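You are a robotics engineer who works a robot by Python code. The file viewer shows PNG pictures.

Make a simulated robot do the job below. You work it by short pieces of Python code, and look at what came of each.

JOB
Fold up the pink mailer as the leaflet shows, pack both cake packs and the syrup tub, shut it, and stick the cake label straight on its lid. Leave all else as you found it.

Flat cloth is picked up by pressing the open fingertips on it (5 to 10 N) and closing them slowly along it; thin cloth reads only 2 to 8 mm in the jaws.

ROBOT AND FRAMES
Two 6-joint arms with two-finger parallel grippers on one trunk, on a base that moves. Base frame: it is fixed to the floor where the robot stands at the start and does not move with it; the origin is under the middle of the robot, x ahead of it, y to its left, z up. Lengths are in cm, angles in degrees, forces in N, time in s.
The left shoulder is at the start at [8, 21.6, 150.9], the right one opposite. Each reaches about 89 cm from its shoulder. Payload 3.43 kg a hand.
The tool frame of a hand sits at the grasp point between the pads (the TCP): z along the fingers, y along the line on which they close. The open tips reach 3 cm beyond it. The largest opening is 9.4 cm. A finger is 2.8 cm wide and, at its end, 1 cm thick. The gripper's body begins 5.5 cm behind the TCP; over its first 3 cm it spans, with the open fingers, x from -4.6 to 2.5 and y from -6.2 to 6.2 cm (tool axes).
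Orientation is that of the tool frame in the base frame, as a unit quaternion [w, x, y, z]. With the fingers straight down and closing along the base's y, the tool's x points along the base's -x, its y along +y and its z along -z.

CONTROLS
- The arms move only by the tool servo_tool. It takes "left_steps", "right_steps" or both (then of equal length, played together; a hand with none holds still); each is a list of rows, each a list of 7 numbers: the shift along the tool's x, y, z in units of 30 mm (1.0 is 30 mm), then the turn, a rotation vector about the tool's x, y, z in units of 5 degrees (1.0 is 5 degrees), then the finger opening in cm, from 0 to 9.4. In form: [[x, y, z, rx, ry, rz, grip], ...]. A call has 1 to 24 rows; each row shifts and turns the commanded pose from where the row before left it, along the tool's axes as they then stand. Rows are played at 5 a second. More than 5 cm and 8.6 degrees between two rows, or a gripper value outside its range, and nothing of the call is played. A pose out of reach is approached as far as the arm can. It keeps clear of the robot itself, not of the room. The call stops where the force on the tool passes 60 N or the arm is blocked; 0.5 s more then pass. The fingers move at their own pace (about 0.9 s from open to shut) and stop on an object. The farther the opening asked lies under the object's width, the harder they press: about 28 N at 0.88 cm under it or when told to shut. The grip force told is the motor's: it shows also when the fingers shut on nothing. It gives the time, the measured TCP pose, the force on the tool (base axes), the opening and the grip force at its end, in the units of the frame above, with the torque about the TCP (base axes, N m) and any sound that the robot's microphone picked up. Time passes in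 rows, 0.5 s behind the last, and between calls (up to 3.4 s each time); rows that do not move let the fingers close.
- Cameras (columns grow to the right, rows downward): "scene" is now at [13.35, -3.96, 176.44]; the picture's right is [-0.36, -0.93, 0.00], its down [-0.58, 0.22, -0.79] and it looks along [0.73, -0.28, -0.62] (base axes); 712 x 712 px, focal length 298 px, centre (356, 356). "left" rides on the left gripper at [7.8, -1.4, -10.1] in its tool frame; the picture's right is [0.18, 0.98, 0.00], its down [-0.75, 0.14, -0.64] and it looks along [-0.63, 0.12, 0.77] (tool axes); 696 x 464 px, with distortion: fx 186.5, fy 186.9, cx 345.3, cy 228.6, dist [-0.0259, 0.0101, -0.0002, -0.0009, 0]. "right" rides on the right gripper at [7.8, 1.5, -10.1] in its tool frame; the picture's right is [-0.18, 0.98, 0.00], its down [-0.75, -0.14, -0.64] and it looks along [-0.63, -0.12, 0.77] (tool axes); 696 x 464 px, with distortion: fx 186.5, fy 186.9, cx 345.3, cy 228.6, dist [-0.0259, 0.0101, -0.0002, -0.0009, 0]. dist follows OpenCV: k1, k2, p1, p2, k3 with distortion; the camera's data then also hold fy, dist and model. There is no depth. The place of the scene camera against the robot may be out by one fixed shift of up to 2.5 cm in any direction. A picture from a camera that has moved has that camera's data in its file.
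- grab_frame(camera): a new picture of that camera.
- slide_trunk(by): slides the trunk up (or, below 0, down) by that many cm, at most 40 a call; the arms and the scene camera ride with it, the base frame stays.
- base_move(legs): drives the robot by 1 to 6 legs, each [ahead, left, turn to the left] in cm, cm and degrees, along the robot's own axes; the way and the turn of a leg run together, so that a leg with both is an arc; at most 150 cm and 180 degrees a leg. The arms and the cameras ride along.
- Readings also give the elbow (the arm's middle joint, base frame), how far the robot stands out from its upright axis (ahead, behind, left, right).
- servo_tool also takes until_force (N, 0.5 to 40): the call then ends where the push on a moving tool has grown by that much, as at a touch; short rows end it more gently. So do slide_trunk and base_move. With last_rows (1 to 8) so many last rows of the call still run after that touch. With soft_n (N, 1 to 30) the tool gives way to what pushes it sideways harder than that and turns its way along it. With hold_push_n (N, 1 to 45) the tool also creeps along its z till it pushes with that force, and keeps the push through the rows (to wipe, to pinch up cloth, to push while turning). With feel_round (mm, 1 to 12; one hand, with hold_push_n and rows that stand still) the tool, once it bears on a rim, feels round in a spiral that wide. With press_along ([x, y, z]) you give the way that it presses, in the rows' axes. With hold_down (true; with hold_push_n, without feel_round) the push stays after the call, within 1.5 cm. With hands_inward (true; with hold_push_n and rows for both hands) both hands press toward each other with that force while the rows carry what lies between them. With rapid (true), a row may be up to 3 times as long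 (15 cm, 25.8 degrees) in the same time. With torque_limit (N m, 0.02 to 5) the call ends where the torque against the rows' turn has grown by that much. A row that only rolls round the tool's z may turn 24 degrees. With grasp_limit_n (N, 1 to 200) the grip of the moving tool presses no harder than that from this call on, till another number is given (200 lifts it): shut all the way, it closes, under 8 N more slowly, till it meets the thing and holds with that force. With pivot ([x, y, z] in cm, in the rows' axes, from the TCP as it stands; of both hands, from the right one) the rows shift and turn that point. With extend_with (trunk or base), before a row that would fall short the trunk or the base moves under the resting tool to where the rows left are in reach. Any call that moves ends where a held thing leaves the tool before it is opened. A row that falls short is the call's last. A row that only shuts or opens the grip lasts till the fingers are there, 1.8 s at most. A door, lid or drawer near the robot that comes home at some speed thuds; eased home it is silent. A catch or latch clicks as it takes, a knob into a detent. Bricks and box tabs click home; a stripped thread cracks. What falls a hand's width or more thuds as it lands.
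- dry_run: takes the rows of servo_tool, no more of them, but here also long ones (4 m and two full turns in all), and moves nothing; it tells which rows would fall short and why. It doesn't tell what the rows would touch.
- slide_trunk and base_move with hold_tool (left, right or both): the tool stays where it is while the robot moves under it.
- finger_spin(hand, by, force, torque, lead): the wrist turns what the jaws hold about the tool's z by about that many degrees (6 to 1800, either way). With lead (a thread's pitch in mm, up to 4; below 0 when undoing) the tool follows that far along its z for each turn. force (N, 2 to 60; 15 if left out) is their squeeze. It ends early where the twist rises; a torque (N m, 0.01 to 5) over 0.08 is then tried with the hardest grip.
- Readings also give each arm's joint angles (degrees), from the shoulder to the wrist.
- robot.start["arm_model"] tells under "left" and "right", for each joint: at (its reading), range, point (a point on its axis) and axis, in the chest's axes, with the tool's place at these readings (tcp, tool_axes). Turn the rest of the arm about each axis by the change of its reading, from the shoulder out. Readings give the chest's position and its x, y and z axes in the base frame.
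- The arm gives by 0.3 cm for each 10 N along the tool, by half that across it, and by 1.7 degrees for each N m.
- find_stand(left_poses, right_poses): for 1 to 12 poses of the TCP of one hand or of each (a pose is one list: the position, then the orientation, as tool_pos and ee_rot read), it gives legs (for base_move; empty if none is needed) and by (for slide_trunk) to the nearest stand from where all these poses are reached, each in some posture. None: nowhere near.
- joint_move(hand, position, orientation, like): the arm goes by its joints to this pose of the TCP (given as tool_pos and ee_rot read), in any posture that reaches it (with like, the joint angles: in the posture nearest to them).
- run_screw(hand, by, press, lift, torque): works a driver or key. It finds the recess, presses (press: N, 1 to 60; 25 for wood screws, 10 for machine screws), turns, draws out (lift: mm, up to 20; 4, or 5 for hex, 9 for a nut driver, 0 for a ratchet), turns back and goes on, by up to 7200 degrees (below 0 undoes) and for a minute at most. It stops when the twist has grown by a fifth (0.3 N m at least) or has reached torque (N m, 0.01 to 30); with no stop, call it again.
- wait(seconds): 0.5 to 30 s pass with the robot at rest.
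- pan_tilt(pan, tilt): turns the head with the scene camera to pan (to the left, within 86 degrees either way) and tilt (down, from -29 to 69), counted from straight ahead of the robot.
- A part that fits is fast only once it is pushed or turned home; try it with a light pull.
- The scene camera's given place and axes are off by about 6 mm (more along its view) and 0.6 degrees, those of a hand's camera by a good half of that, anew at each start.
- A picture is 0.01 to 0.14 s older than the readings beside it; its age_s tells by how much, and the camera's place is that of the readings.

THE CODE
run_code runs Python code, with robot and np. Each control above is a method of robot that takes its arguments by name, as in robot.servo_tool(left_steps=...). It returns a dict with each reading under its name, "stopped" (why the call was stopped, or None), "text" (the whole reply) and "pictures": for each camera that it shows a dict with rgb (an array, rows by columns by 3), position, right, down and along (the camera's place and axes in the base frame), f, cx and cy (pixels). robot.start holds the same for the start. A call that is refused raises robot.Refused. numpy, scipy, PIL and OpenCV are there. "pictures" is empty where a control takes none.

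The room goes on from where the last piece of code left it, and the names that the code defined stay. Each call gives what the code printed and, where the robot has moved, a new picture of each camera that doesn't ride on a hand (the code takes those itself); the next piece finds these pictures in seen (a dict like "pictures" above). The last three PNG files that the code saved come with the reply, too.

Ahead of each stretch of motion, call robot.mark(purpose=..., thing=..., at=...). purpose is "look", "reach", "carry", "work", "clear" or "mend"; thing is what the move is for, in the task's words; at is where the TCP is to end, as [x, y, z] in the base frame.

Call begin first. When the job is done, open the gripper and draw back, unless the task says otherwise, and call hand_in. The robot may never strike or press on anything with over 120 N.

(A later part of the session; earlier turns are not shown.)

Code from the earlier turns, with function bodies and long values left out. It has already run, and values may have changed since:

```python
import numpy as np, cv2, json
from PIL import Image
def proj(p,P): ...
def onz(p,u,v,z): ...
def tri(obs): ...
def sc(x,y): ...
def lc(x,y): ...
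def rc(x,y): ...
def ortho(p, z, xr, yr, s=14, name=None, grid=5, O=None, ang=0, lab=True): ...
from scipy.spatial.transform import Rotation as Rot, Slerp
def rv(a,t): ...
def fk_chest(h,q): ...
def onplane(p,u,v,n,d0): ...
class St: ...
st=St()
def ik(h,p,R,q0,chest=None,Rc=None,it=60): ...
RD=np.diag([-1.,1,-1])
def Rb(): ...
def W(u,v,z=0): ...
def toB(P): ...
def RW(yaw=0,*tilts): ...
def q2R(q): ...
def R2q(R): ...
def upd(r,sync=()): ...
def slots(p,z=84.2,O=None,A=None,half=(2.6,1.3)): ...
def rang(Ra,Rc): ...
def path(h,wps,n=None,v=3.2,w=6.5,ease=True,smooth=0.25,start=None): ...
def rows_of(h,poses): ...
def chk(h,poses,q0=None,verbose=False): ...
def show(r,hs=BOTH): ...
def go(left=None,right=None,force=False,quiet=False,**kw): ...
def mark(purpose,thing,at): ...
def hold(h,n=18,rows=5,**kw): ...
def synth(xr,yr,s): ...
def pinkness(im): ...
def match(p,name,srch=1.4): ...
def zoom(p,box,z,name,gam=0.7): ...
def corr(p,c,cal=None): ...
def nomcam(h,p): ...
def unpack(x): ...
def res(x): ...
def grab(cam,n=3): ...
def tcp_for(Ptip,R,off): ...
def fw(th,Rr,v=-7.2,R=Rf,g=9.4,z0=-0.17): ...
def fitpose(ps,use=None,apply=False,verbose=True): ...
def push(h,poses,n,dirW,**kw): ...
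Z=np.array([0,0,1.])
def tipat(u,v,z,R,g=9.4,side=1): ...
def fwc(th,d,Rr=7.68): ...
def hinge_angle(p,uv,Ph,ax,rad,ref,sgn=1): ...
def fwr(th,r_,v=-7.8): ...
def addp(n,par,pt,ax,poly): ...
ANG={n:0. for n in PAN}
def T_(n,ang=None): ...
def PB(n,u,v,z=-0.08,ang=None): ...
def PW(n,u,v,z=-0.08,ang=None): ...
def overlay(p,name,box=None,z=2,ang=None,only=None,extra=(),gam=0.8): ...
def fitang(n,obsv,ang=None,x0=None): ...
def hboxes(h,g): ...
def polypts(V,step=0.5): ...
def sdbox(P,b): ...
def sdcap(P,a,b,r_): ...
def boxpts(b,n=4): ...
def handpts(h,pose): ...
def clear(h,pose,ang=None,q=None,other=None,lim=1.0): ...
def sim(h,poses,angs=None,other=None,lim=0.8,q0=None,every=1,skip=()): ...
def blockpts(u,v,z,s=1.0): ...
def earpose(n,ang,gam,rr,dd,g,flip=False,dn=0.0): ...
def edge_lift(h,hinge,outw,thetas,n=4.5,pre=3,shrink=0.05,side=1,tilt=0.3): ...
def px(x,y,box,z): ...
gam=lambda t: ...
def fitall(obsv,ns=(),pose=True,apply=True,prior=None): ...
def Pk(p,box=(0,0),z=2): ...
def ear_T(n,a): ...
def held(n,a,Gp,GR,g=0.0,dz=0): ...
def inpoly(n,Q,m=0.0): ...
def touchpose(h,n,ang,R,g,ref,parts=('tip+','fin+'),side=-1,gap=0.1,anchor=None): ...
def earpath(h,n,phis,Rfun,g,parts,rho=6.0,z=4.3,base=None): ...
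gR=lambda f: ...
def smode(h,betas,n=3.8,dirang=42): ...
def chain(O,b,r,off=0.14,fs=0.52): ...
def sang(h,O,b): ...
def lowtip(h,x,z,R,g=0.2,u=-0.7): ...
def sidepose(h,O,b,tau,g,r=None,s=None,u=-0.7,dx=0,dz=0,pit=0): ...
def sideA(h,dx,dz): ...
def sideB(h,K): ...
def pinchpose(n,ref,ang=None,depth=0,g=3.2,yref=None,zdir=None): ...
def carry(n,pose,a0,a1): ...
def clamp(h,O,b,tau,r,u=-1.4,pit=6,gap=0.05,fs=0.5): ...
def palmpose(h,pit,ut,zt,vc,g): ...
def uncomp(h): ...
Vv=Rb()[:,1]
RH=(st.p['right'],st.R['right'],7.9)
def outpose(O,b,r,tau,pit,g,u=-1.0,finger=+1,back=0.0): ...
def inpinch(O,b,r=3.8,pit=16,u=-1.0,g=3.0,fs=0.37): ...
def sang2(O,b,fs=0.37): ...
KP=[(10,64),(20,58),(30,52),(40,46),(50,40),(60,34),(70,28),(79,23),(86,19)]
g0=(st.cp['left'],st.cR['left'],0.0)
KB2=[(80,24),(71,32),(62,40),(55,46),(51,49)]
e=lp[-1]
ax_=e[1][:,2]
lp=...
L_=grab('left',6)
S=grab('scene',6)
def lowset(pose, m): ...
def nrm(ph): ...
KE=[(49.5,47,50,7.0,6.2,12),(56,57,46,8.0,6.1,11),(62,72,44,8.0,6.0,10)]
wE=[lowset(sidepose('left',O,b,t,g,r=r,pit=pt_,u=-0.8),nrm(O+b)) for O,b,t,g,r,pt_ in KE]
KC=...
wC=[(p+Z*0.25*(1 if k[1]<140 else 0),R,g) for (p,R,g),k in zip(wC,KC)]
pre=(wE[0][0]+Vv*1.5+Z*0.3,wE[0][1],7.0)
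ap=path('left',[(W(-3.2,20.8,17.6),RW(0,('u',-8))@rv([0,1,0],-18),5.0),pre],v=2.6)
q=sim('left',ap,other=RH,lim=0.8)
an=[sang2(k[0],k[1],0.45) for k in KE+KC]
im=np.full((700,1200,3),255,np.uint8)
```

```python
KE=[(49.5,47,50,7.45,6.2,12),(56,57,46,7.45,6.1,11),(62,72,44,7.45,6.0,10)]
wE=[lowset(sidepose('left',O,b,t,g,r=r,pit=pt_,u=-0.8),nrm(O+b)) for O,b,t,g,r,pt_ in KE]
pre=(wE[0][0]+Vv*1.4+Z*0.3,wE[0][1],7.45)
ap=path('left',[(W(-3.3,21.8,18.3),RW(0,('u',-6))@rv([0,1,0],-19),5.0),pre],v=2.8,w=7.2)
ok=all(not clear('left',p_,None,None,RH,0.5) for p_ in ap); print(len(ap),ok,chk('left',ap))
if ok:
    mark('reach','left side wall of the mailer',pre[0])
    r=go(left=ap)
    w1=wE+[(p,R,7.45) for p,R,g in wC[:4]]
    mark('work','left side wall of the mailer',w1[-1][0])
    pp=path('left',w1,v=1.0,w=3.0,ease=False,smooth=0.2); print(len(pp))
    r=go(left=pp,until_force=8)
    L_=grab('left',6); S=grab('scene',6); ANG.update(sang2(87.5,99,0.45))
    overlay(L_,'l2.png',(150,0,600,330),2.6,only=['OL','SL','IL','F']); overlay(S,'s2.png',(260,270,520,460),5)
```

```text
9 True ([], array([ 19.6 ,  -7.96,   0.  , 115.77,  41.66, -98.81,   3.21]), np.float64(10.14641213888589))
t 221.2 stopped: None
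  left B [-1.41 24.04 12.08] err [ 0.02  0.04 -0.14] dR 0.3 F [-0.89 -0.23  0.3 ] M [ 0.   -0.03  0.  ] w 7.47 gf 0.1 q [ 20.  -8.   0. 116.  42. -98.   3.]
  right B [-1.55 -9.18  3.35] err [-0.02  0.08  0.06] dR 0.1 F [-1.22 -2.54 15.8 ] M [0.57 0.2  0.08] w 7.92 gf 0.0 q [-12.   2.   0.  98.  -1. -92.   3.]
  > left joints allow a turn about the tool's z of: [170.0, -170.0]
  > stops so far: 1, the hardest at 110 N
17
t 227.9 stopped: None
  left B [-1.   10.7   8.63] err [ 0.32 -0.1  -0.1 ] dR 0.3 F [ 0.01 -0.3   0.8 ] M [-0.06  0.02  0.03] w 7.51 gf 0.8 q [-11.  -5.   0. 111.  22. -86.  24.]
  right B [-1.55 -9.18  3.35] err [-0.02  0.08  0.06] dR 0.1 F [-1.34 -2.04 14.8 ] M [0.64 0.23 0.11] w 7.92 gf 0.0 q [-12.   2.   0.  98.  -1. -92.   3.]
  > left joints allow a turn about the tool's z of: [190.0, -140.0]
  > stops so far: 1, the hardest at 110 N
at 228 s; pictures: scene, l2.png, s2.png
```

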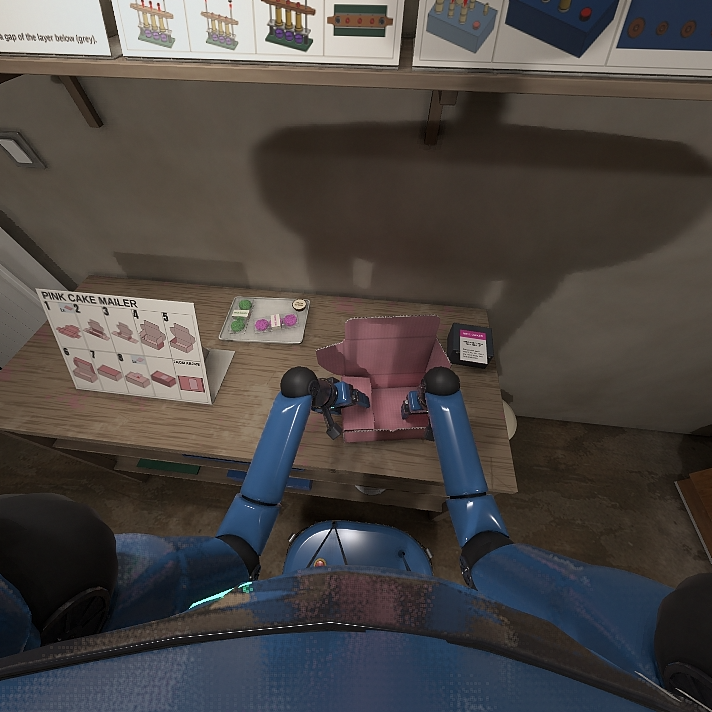

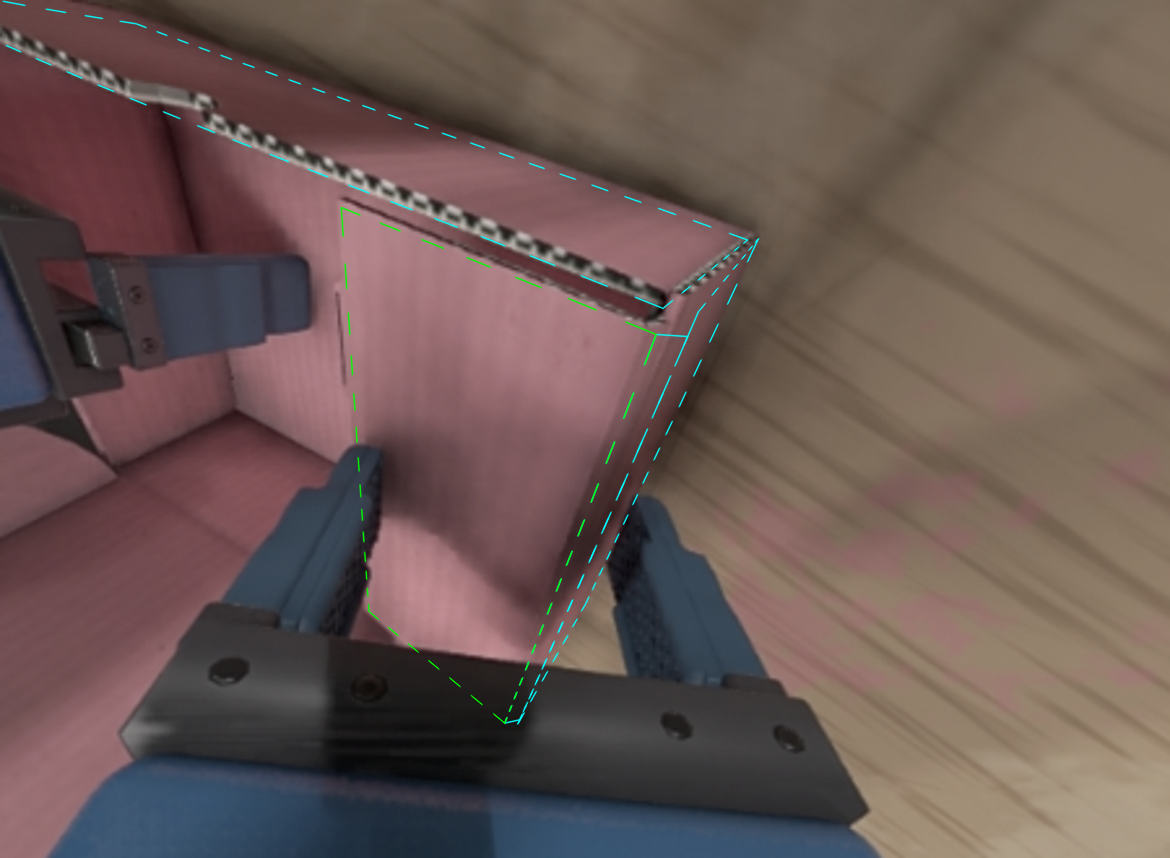

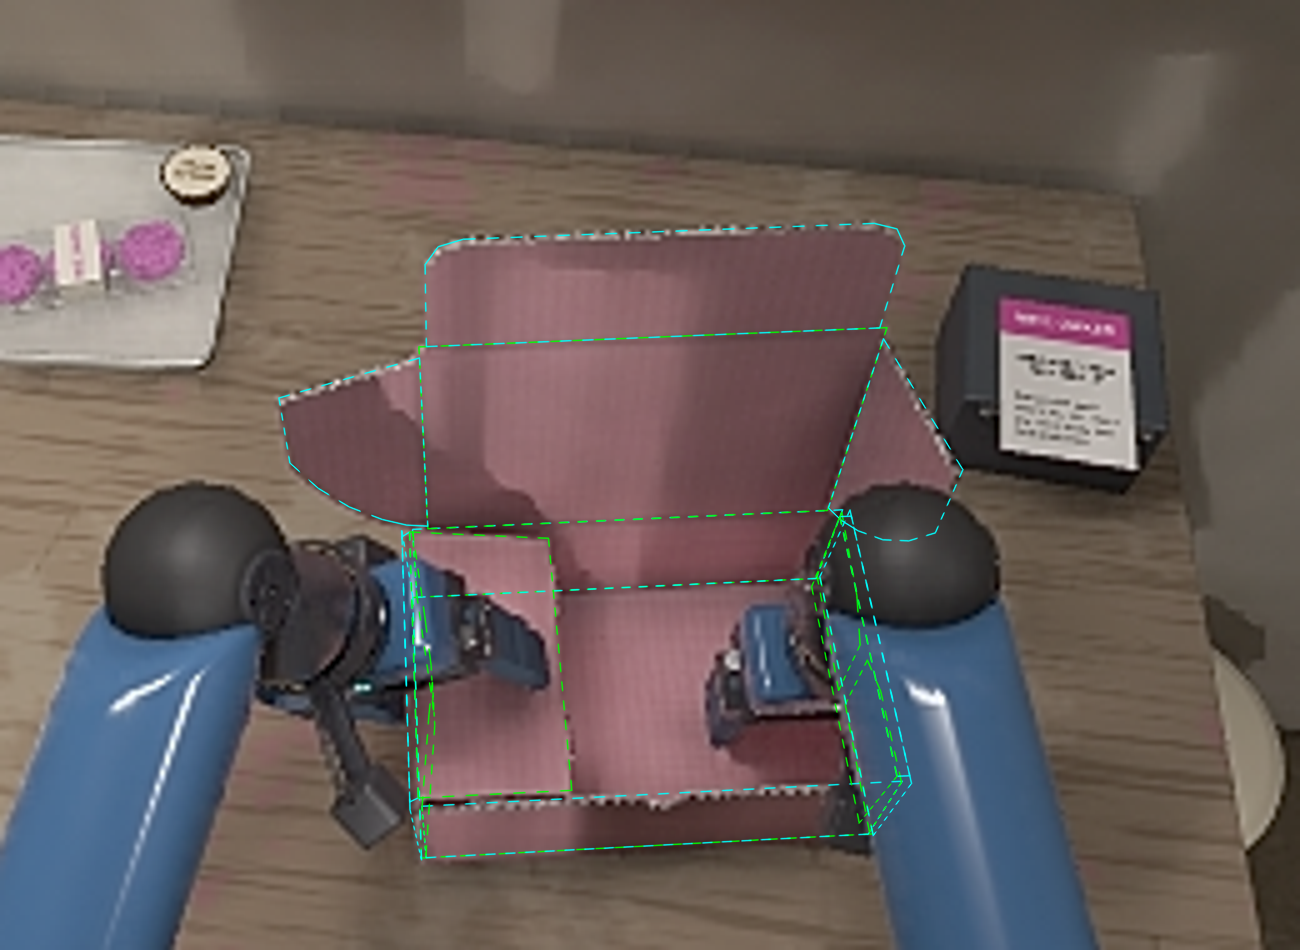

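```python
wp_=palmpose('left',26,0.0,2.1,11.92,1.45)
w2=wC[4:]+[wp_]
mark('work','left inner side wall of the mailer',wp_[0]-Z*0.9)
pp=path('left',w2,n=17,v=0.8,w=3.2,ease=False,smooth=0.15)
print([round(x[2],2) for x in pp])
pp+=[(wp_[0],wp_[1],0.5)]*2
r=go(left=pp,until_force=10,grasp_limit_n=8)
Rr_=grab('right',8); L_=grab('left',8)
zoom(Rr_,(480,100,696,330),5,'r.png',0.6); zoom(L_,(280,120,460,280),6,'l.png',0.6)
print(toB(st.p['left']+st.R['left']@[2.5,0,-5.5]),toB(st.p['left']+st.R['left']@[1.4,0,3]))
```

```text
[7.28, 7.1, 6.93, 6.75, 6.58, 6.38, 6.14, 5.89, 5.64, 5.4, 5.15, 4.68, 4.2, 3.63, 2.85, 2.11, 1.45]
t 234.0 stopped: None
  left B [-1.34 11.81  4.5 ] err [-0.02 -0.11 -0.3 ] dR 0.3 F [ 0.56 -4.88 -0.2 ] M [-0.16  0.1   0.05] w 1.75 gf 5.9 q [-30.  -7.   0. 106. -16. -79.  38.]
  right B [-1.54 -9.14  3.34] err [-0.01  0.12  0.05] dR 0.5 F [-1.1  -0.14 15.6 ] M [0.65 0.19 0.03] w 7.94 gf 0.0 q [-12.   2.   0.  98.  -1. -92.   3.]
  > left joints allow a turn about the tool's z of: [210.0, -130.0]
  > stops so far: 1, the hardest at 110 N
[-6.01 11.81  8.33] [-1.26 11.81  1.19]
at 235 s; pictures: scene, r.png, l.png
```

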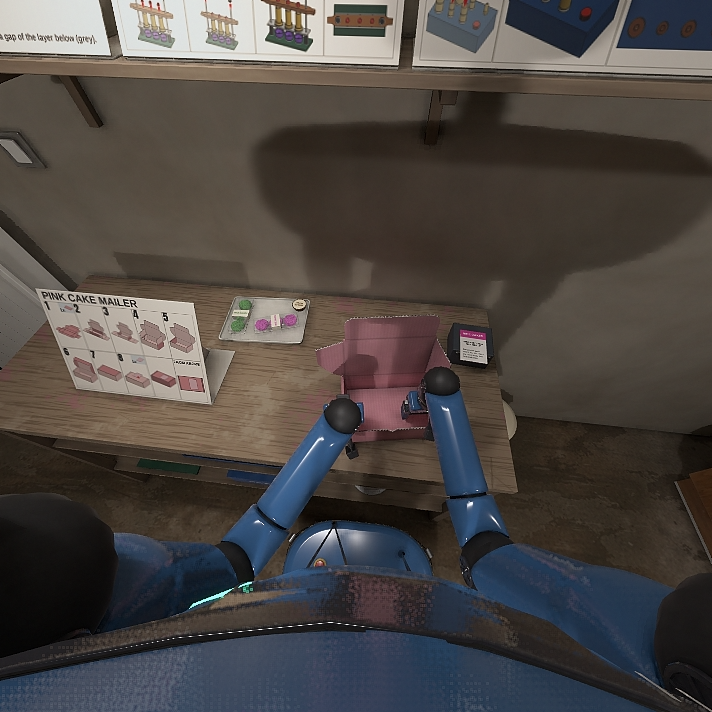

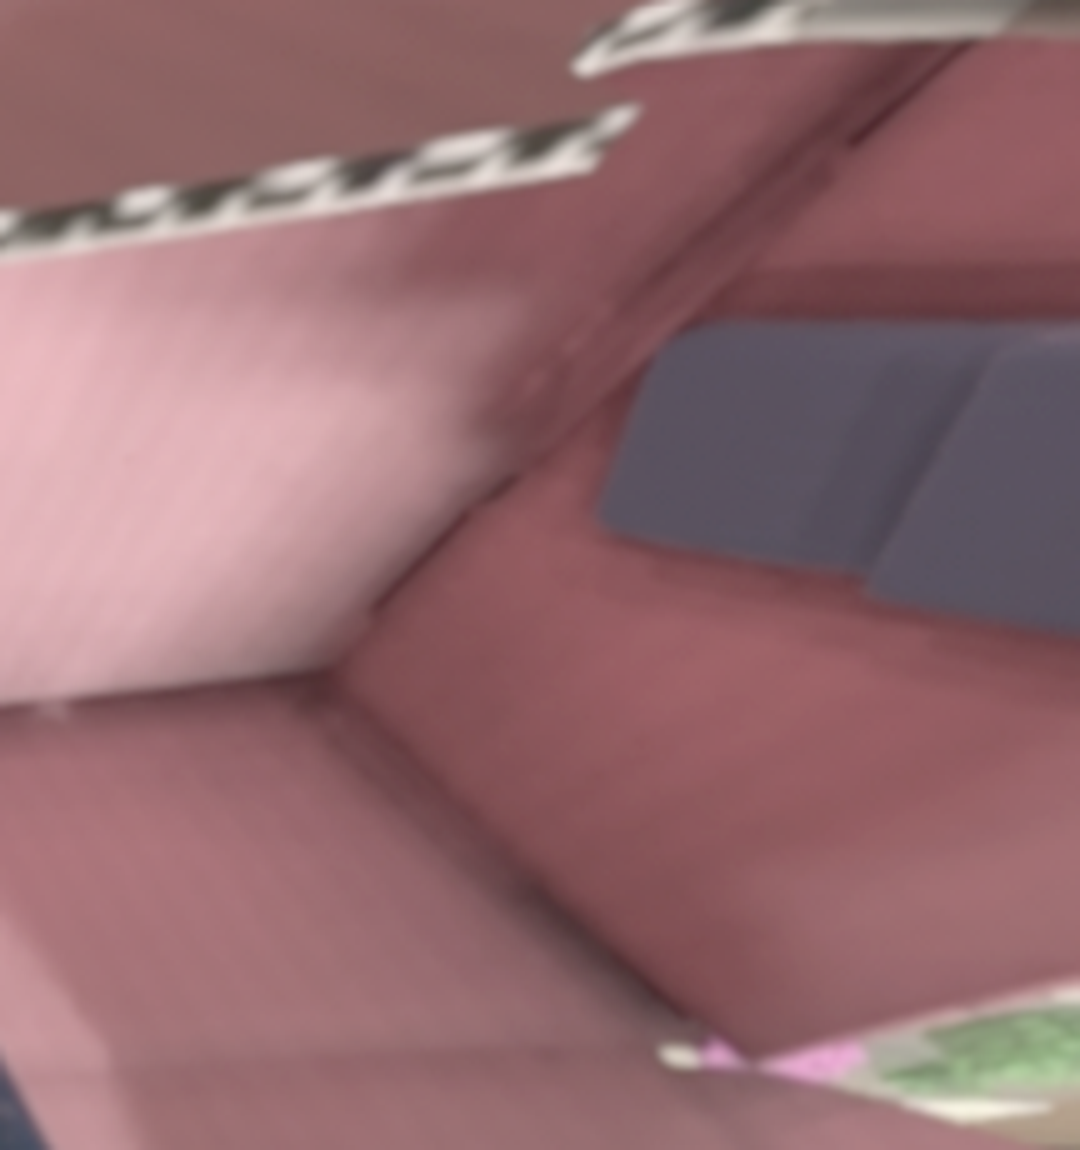

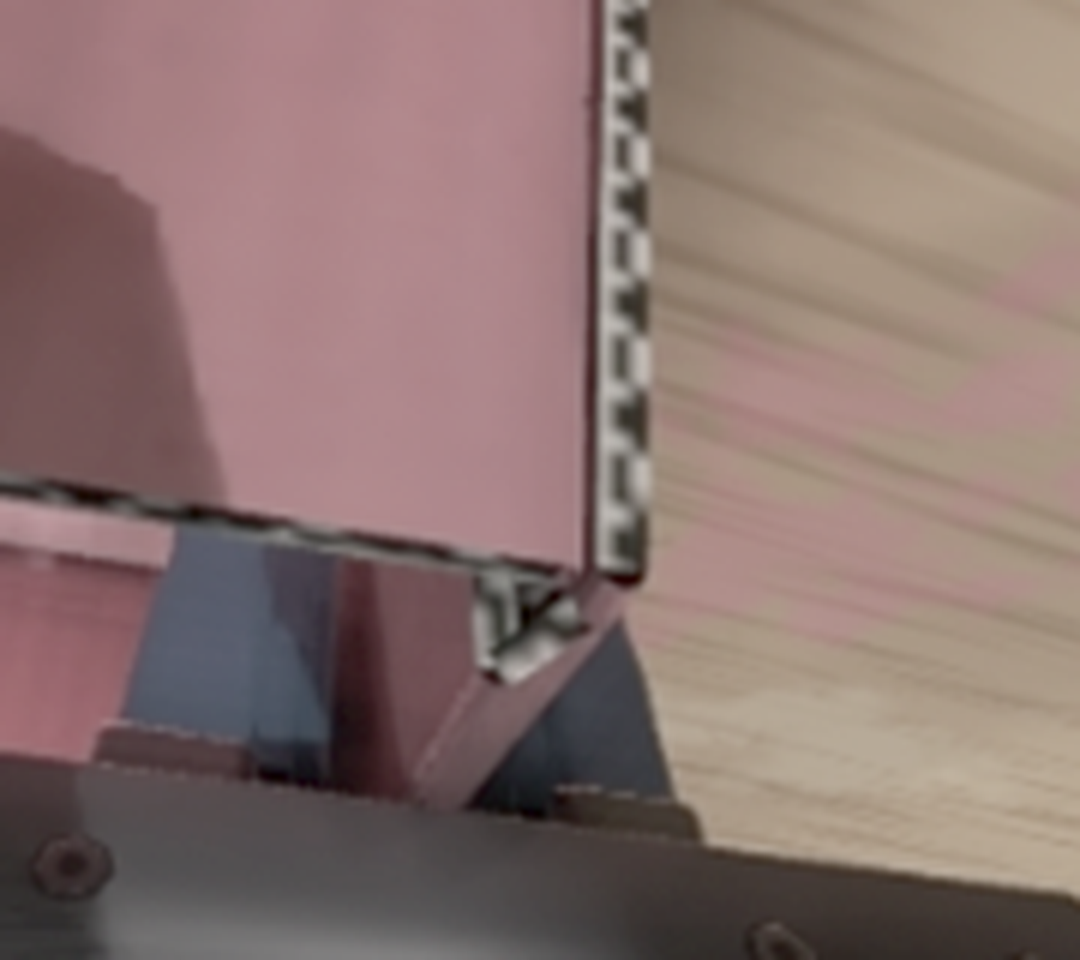

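```python
p0=st.cp['left']; R0_=st.cR['left']
r=go(left=[(p0-Vv*0.1,R0_,0.5),(p0-Vv*0.2,R0_,0.5),(p0-Vv*0.2,R0_,0.5)],grasp_limit_n=8)
if st.w['left']<1.55:
    r=push('left',[(st.cp['left'],st.cR['left'],0.5)]*8,35,-Z,hold_down=True,grasp_limit_n=6)
Rr_=grab('right',8); L_=grab('left',8)
zoom(Rr_,(480,100,696,330),5,'r.png',0.6); zoom(L_,(280,120,460,280),6,'l.png',0.6)
print(toB(st.p['left']+st.R['left']@[2.5,0,-5.5]),toB(st.p['left']+st.R['left']@[1.4,0,3]))
```

```text
t 235.3 stopped: None
  left B [-1.33 11.86  4.49] err [-0.01  0.14 -0.31] dR 0.3 F [-2.02  3.74  0.5 ] M [-0.14  0.02 -0.03] w 1.62 gf 5.2 q [-30.  -7.   0. 106. -16. -79.  38.]
  right B [-1.52 -9.24  3.48] err [-0.    0.02  0.19] dR 0.3 F [-1.21 -2.94 16.3 ] M [0.6  0.22 0.05] w 7.94 gf 0.1 q [-12.   2.   0.  98.  -1. -92.   3.]
  > left joints allow a turn about the tool's z of: [210.0, -130.0]
  > stops so far: 1, the hardest at 110 N
[-6.   11.84  8.32] [-1.26 11.87  1.18]
at 235 s; pictures: scene, r.png, l.png
```

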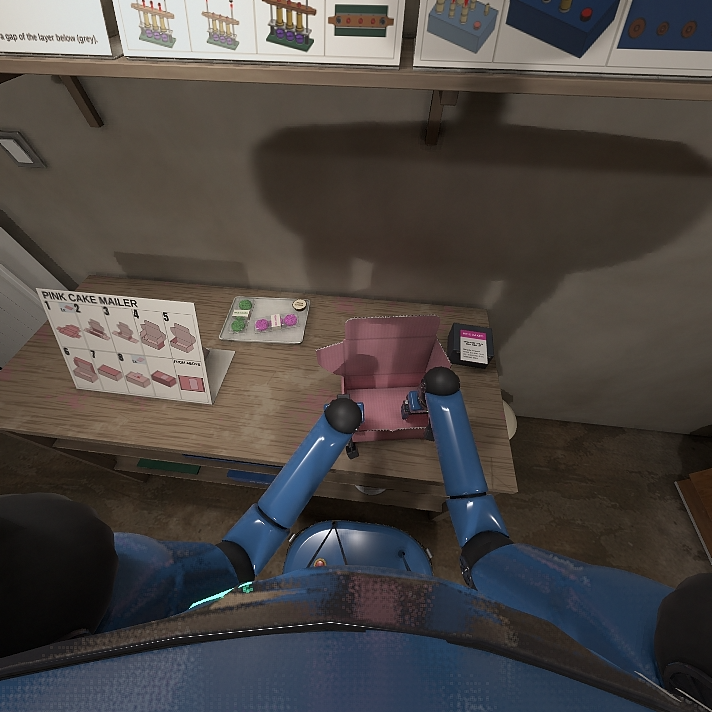

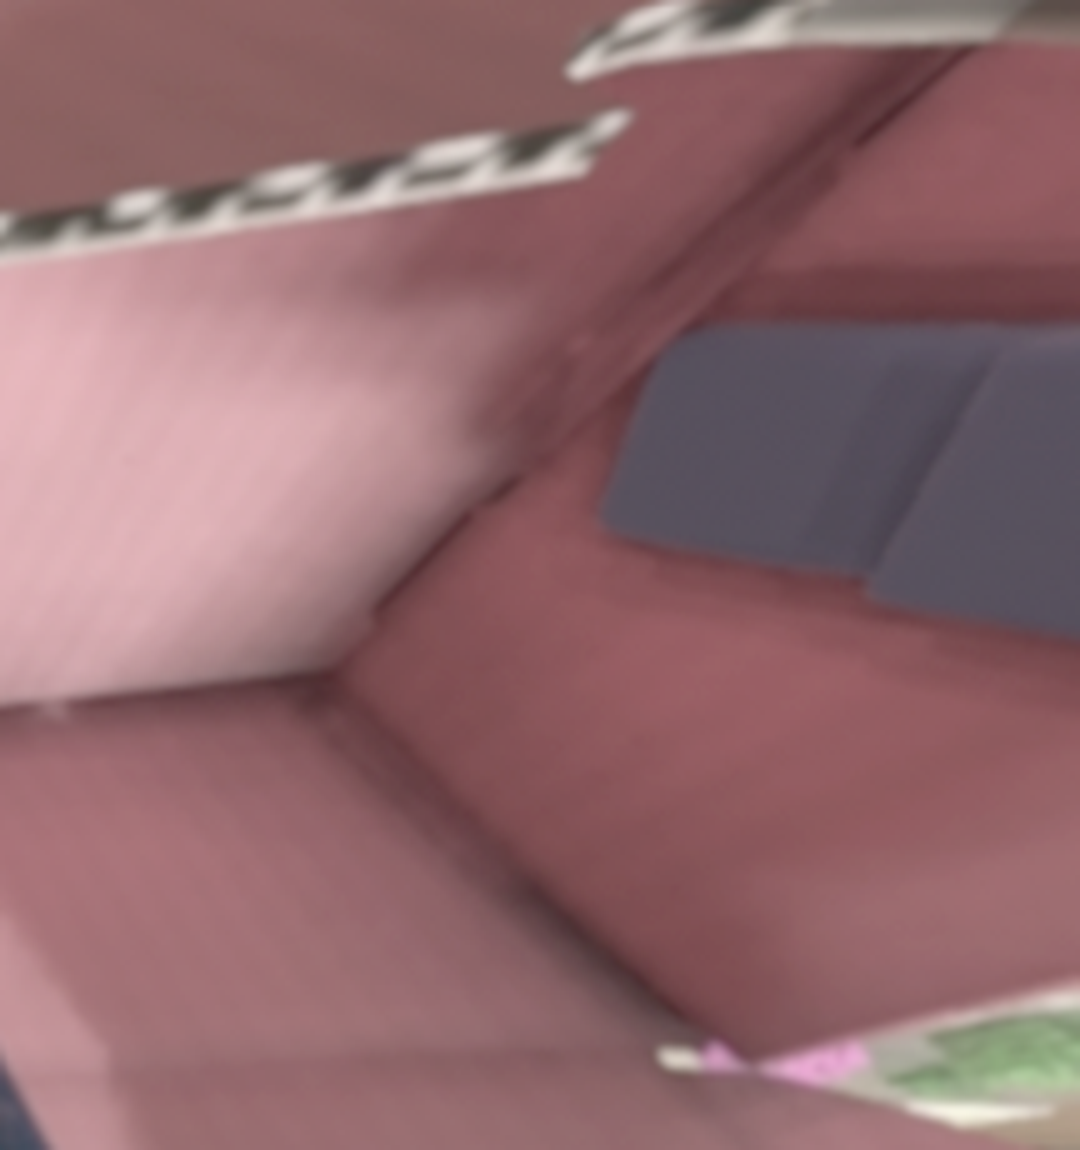

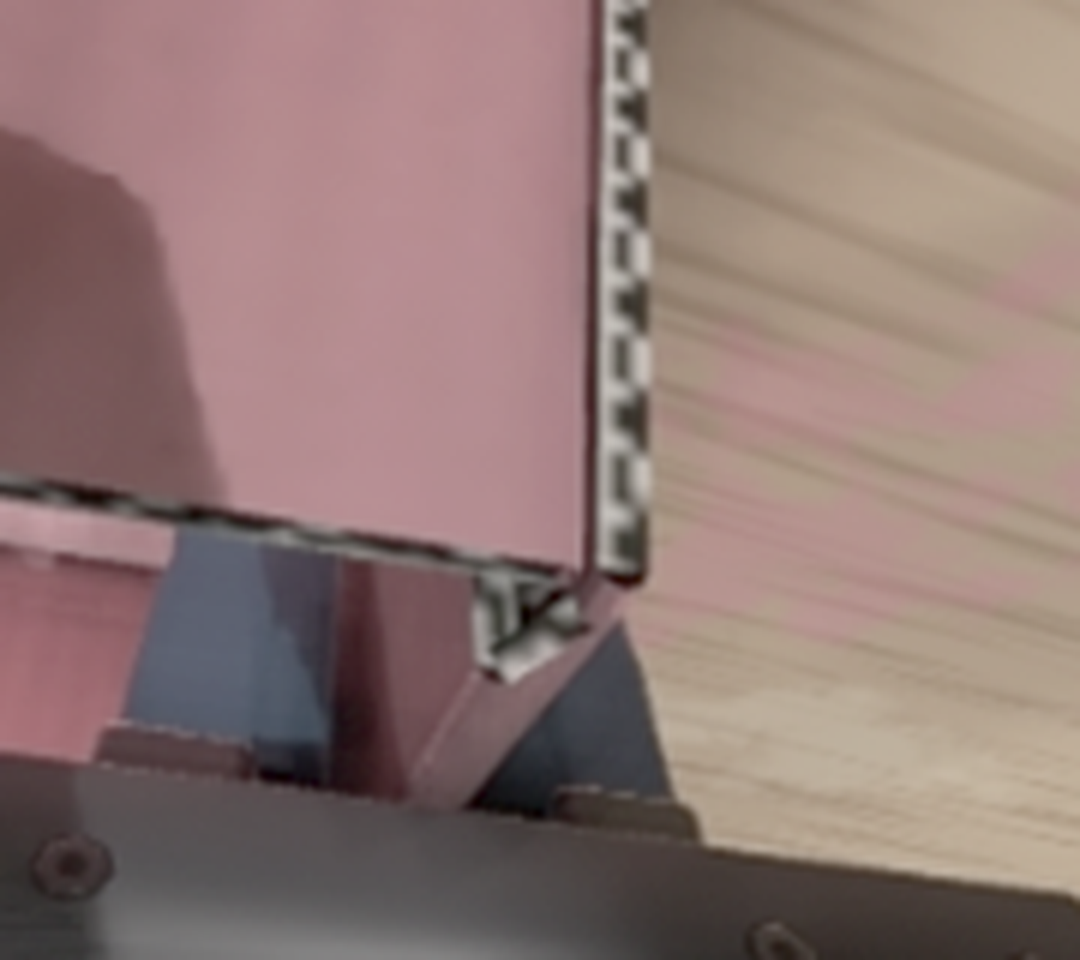

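```python
p0=st.cp['left']+Vv*0.1; R0_=st.cR['left']
r=go(left=[(p0,R0_,0.3)]*3,grasp_limit_n=16)
if st.w['left']<1.47:
    r=push('left',[(st.cp['left'],st.cR['left'],0.3)]*8,36,-Z,hold_down=True,grasp_limit_n=8)
Rr_=grab('right',8); L_=grab('left',8)
zoom(Rr_,(480,100,696,330),5,'r.png',0.6); zoom(L_,(280,120,460,280),6,'l.png',0.6)
print(toB(st.p['left']+st.R['left']@[2.5,0,-5.5]),toB(st.p['left']+st.R['left']@[1.4,0,3]))
```

```text
t 236.5 stopped: None
  left B [-1.15 11.97  4.46] err [ 0.16  0.15 -0.34] dR 0.3 F [0.92 5.63 0.9 ] M [-0.06  0.16 -0.06] w 1.38 gf 16.1 q [-29.  -7.   0. 106. -16. -79.  38.]
  right B [-1.51 -9.24  3.48] err [0.01 0.02 0.19] dR 0.3 F [-2.82 -2.49 16.1 ] M [0.61 0.22 0.04] w 7.94 gf 0.0 q [-12.   2.   0.  98.  -1. -92.   3.]
  > left joints allow a turn about the tool's z of: [210.0, -130.0]
  > stops so far: 1, the hardest at 110 N
t 238.5 stopped: None
  left B [-1.13 11.98  3.99] err [0. 0. 0.] dR 0.0 F [-1.7   9.25 34.3 ] M [0.13 1.03 0.16] w 1.44 gf 8.9 q [-29.  -6.   0. 105. -15. -79.  38.]
  right B [-1.56 -9.24  3.49] err [-0.04  0.02  0.2 ] dR 0.6 F [ 1.79 -2.94 16.2 ] M [ 0.58  0.07 -0.04] w 7.92 gf 0.0 q [-12.   2.   0.  97.  -1. -92.   3.]
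  > left joints allow a turn about the tool's z of: [210.0, -130.0]
  > stops so far: 1, the hardest at 110 N
[-5.73 11.94  7.9 ] [-1.12 11.98  0.68]
at 239 s; pictures: scene, r.png, l.png
```

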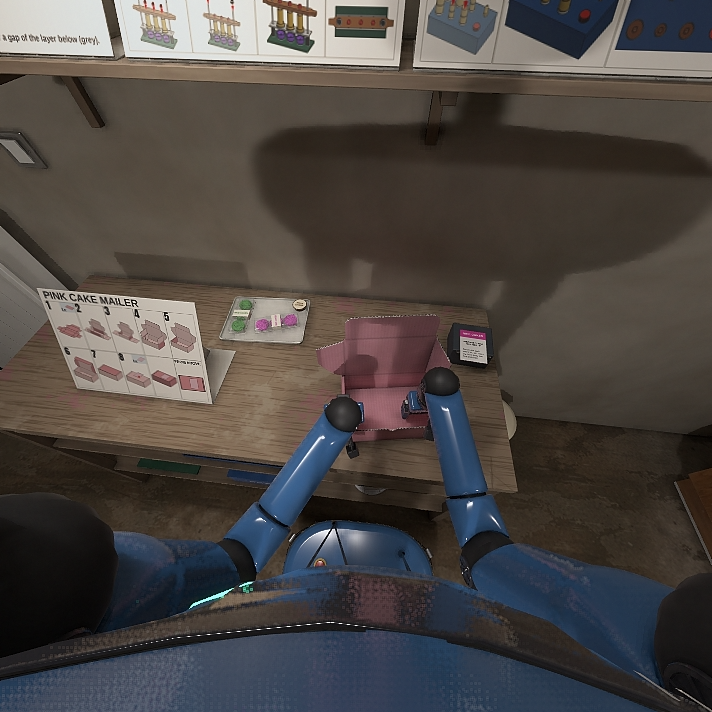

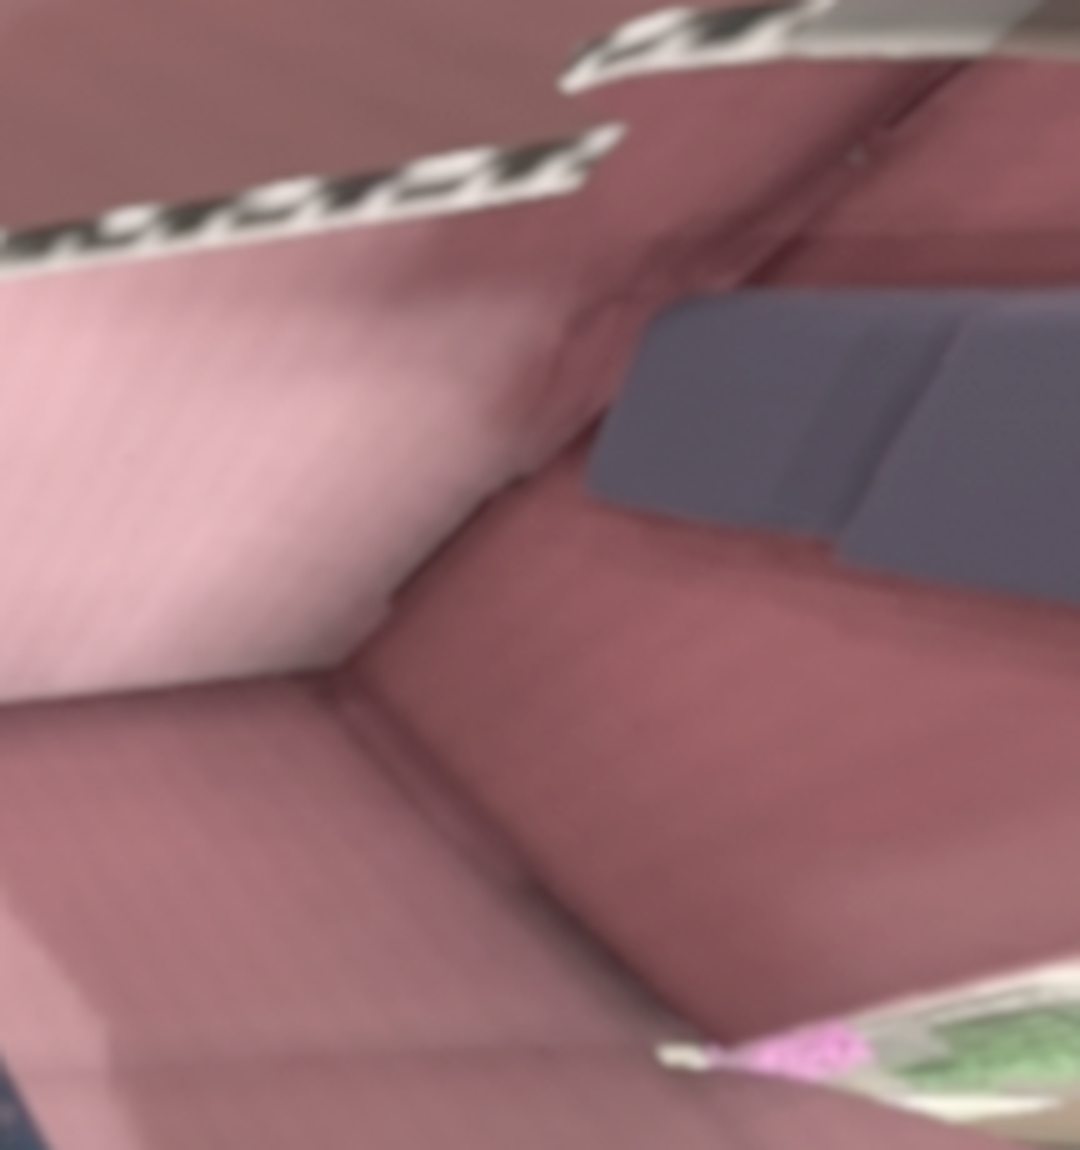

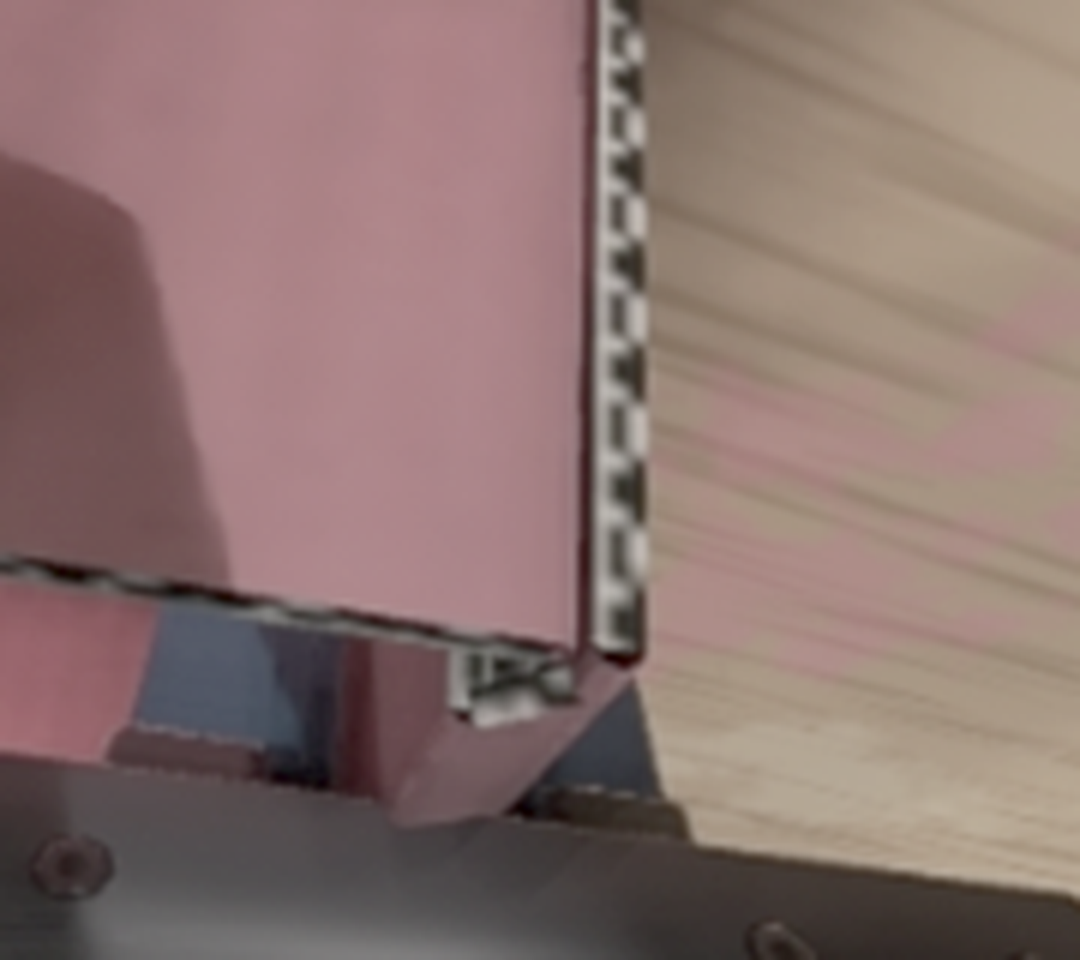

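```python
p0=st.cp['left']; R0_=st.cR['left']
r=push('left',[(p0+Vv*d,R0_,0.3) for d in (0.08,0.16,0.24,0.24,0.24,0.24,0.24)],38,-Z,hold_down=True,grasp_limit_n=8)
Rr_=grab('right',8); L_=grab('left',8)
zoom(Rr_,(480,100,696,330),5,'r.png',0.6); zoom(L_,(280,120,460,280),6,'l.png',0.6)
print(toB(st.p['left']+st.R['left']@[2.5,0,-5.5]),toB(st.p['left']+st.R['left']@[1.4,0,3]))
```

```text
t 240.1 stopped: None
  left B [-1.4  11.96  3.84] err [0. 0. 0.] dR 0.0 F [-0.35  4.69 37.4 ] M [0.11 1.25 0.25] w 1.44 gf 8.5 q [-29.  -6.   0. 104. -15. -79.  38.]
  right B [-1.57 -9.25  3.48] err [-0.05  0.01  0.19] dR 0.7 F [ 2.48 -2.32 16.9 ] M [ 0.63  0.09 -0.04] w 7.95 gf 0.1 q [-12.   2.   0.  97.  -1. -92.   4.]
  > left joints allow a turn about the tool's z of: [210.0, -130.0]
  > stops so far: 1, the hardest at 110 N
[-6.   11.92  7.75] [-1.39 11.97  0.53]
at 240 s; pictures: scene, r.png, l.png
```

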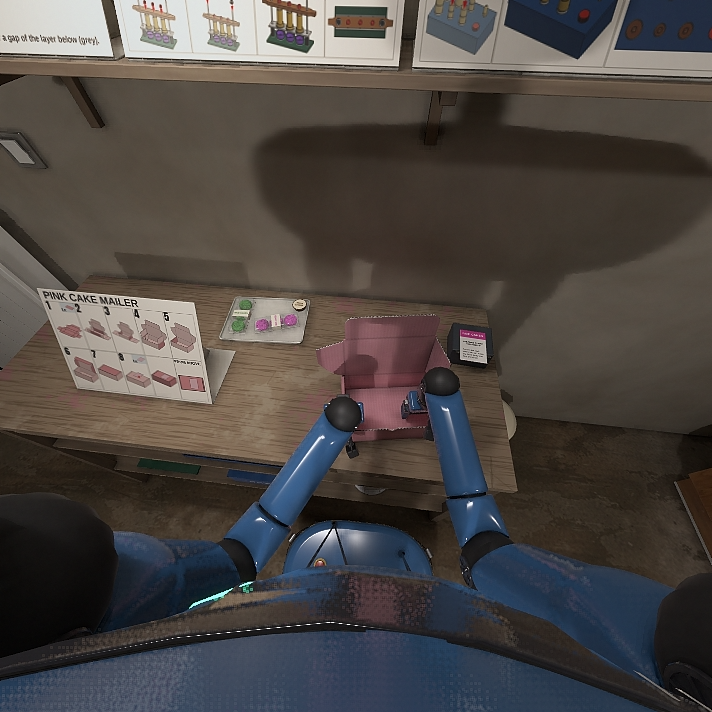

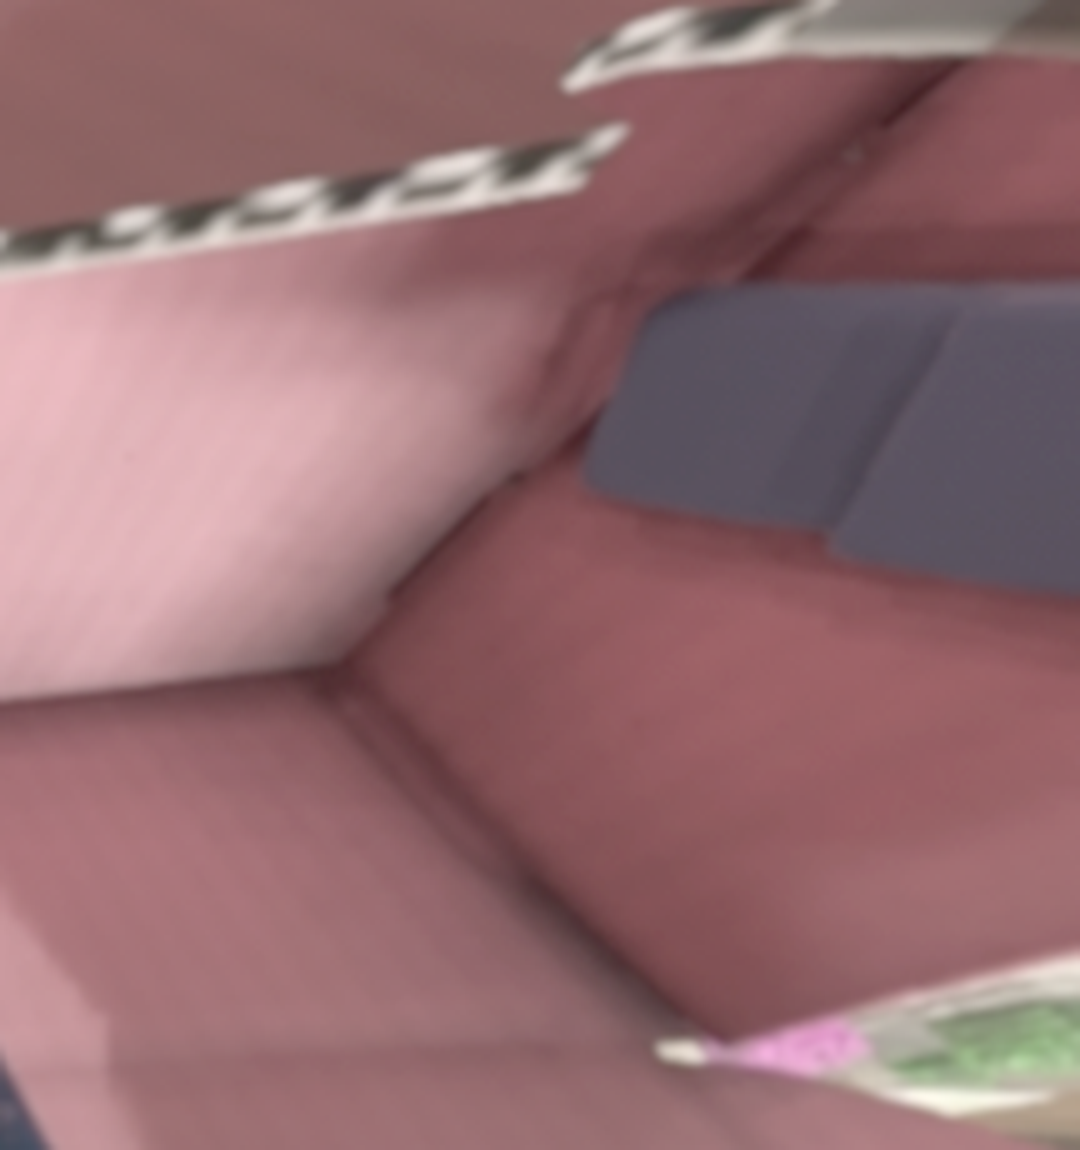

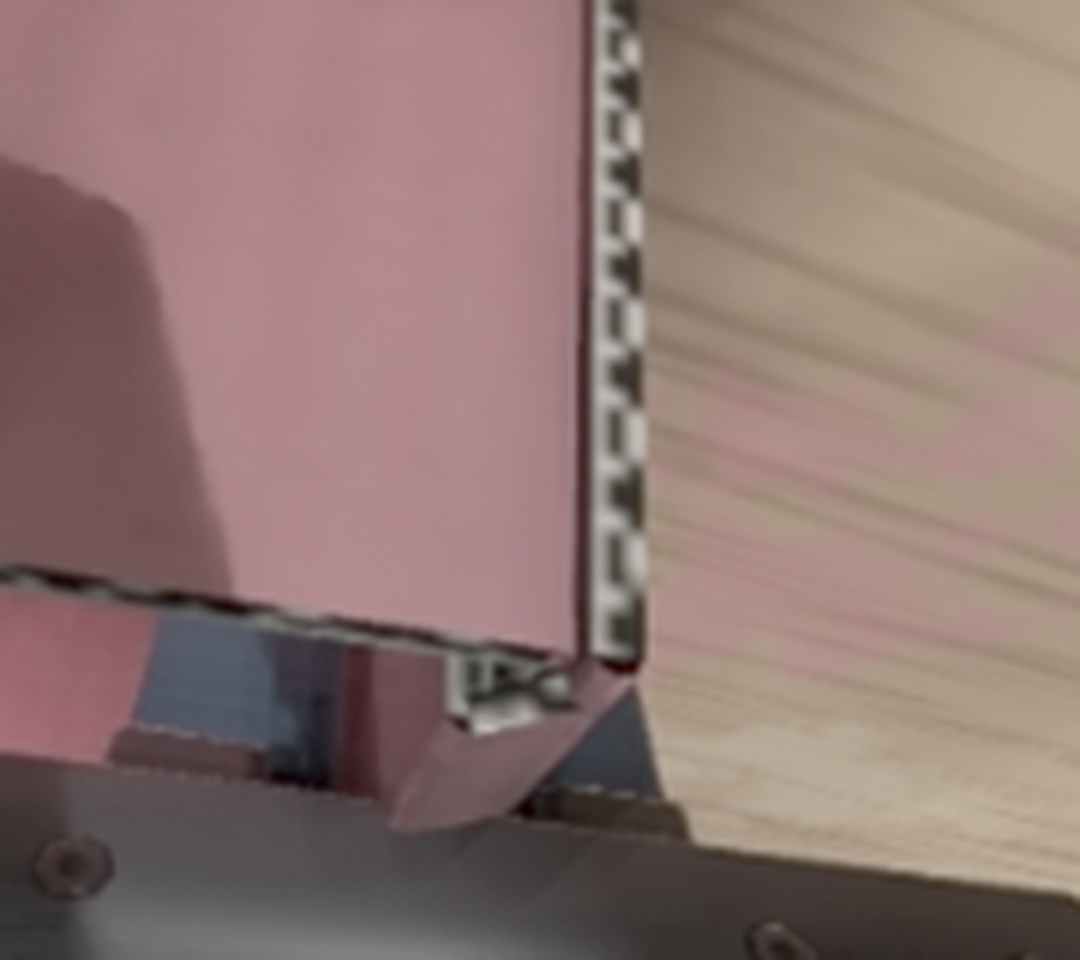

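```python
Rr_=grab('right',16)
def enh(p,box,z,name):
    im=p['rgb'][box[1]:box[3],box[0]:box[2]].astype(float); g=im@[0.6,0.2,0.2]
    g=cv2.resize(g,None,fx=z,fy=z,interpolation=cv2.INTER_CUBIC); g=g/cv2.GaussianBlur(g,(0,0),z*7)
    Image.fromarray(np.clip((g-0.72)/0.5*255,0,255).astype(np.uint8)).save(name)
enh(Rr_,(530,100,696,250),7,'r.png')
ANG.update({'OL':90,'SL':80,'IL':100})
overlay(Rr_,'r2.png',(530,100,696,250),7,only=['IL','base'],extra=[W(5.8,11.64,0),W(2.6,11.64,0),W(-2.6,11.64,0)])
print(Rot.from_matrix(Rb().T@st.R['left']@(RD@rv([0,1,0],-26)).T).as_rotvec(degrees=True))
```

```text
[0.07 0.82 0.44]
at 240 s; pictures: r.png, r2.png
```

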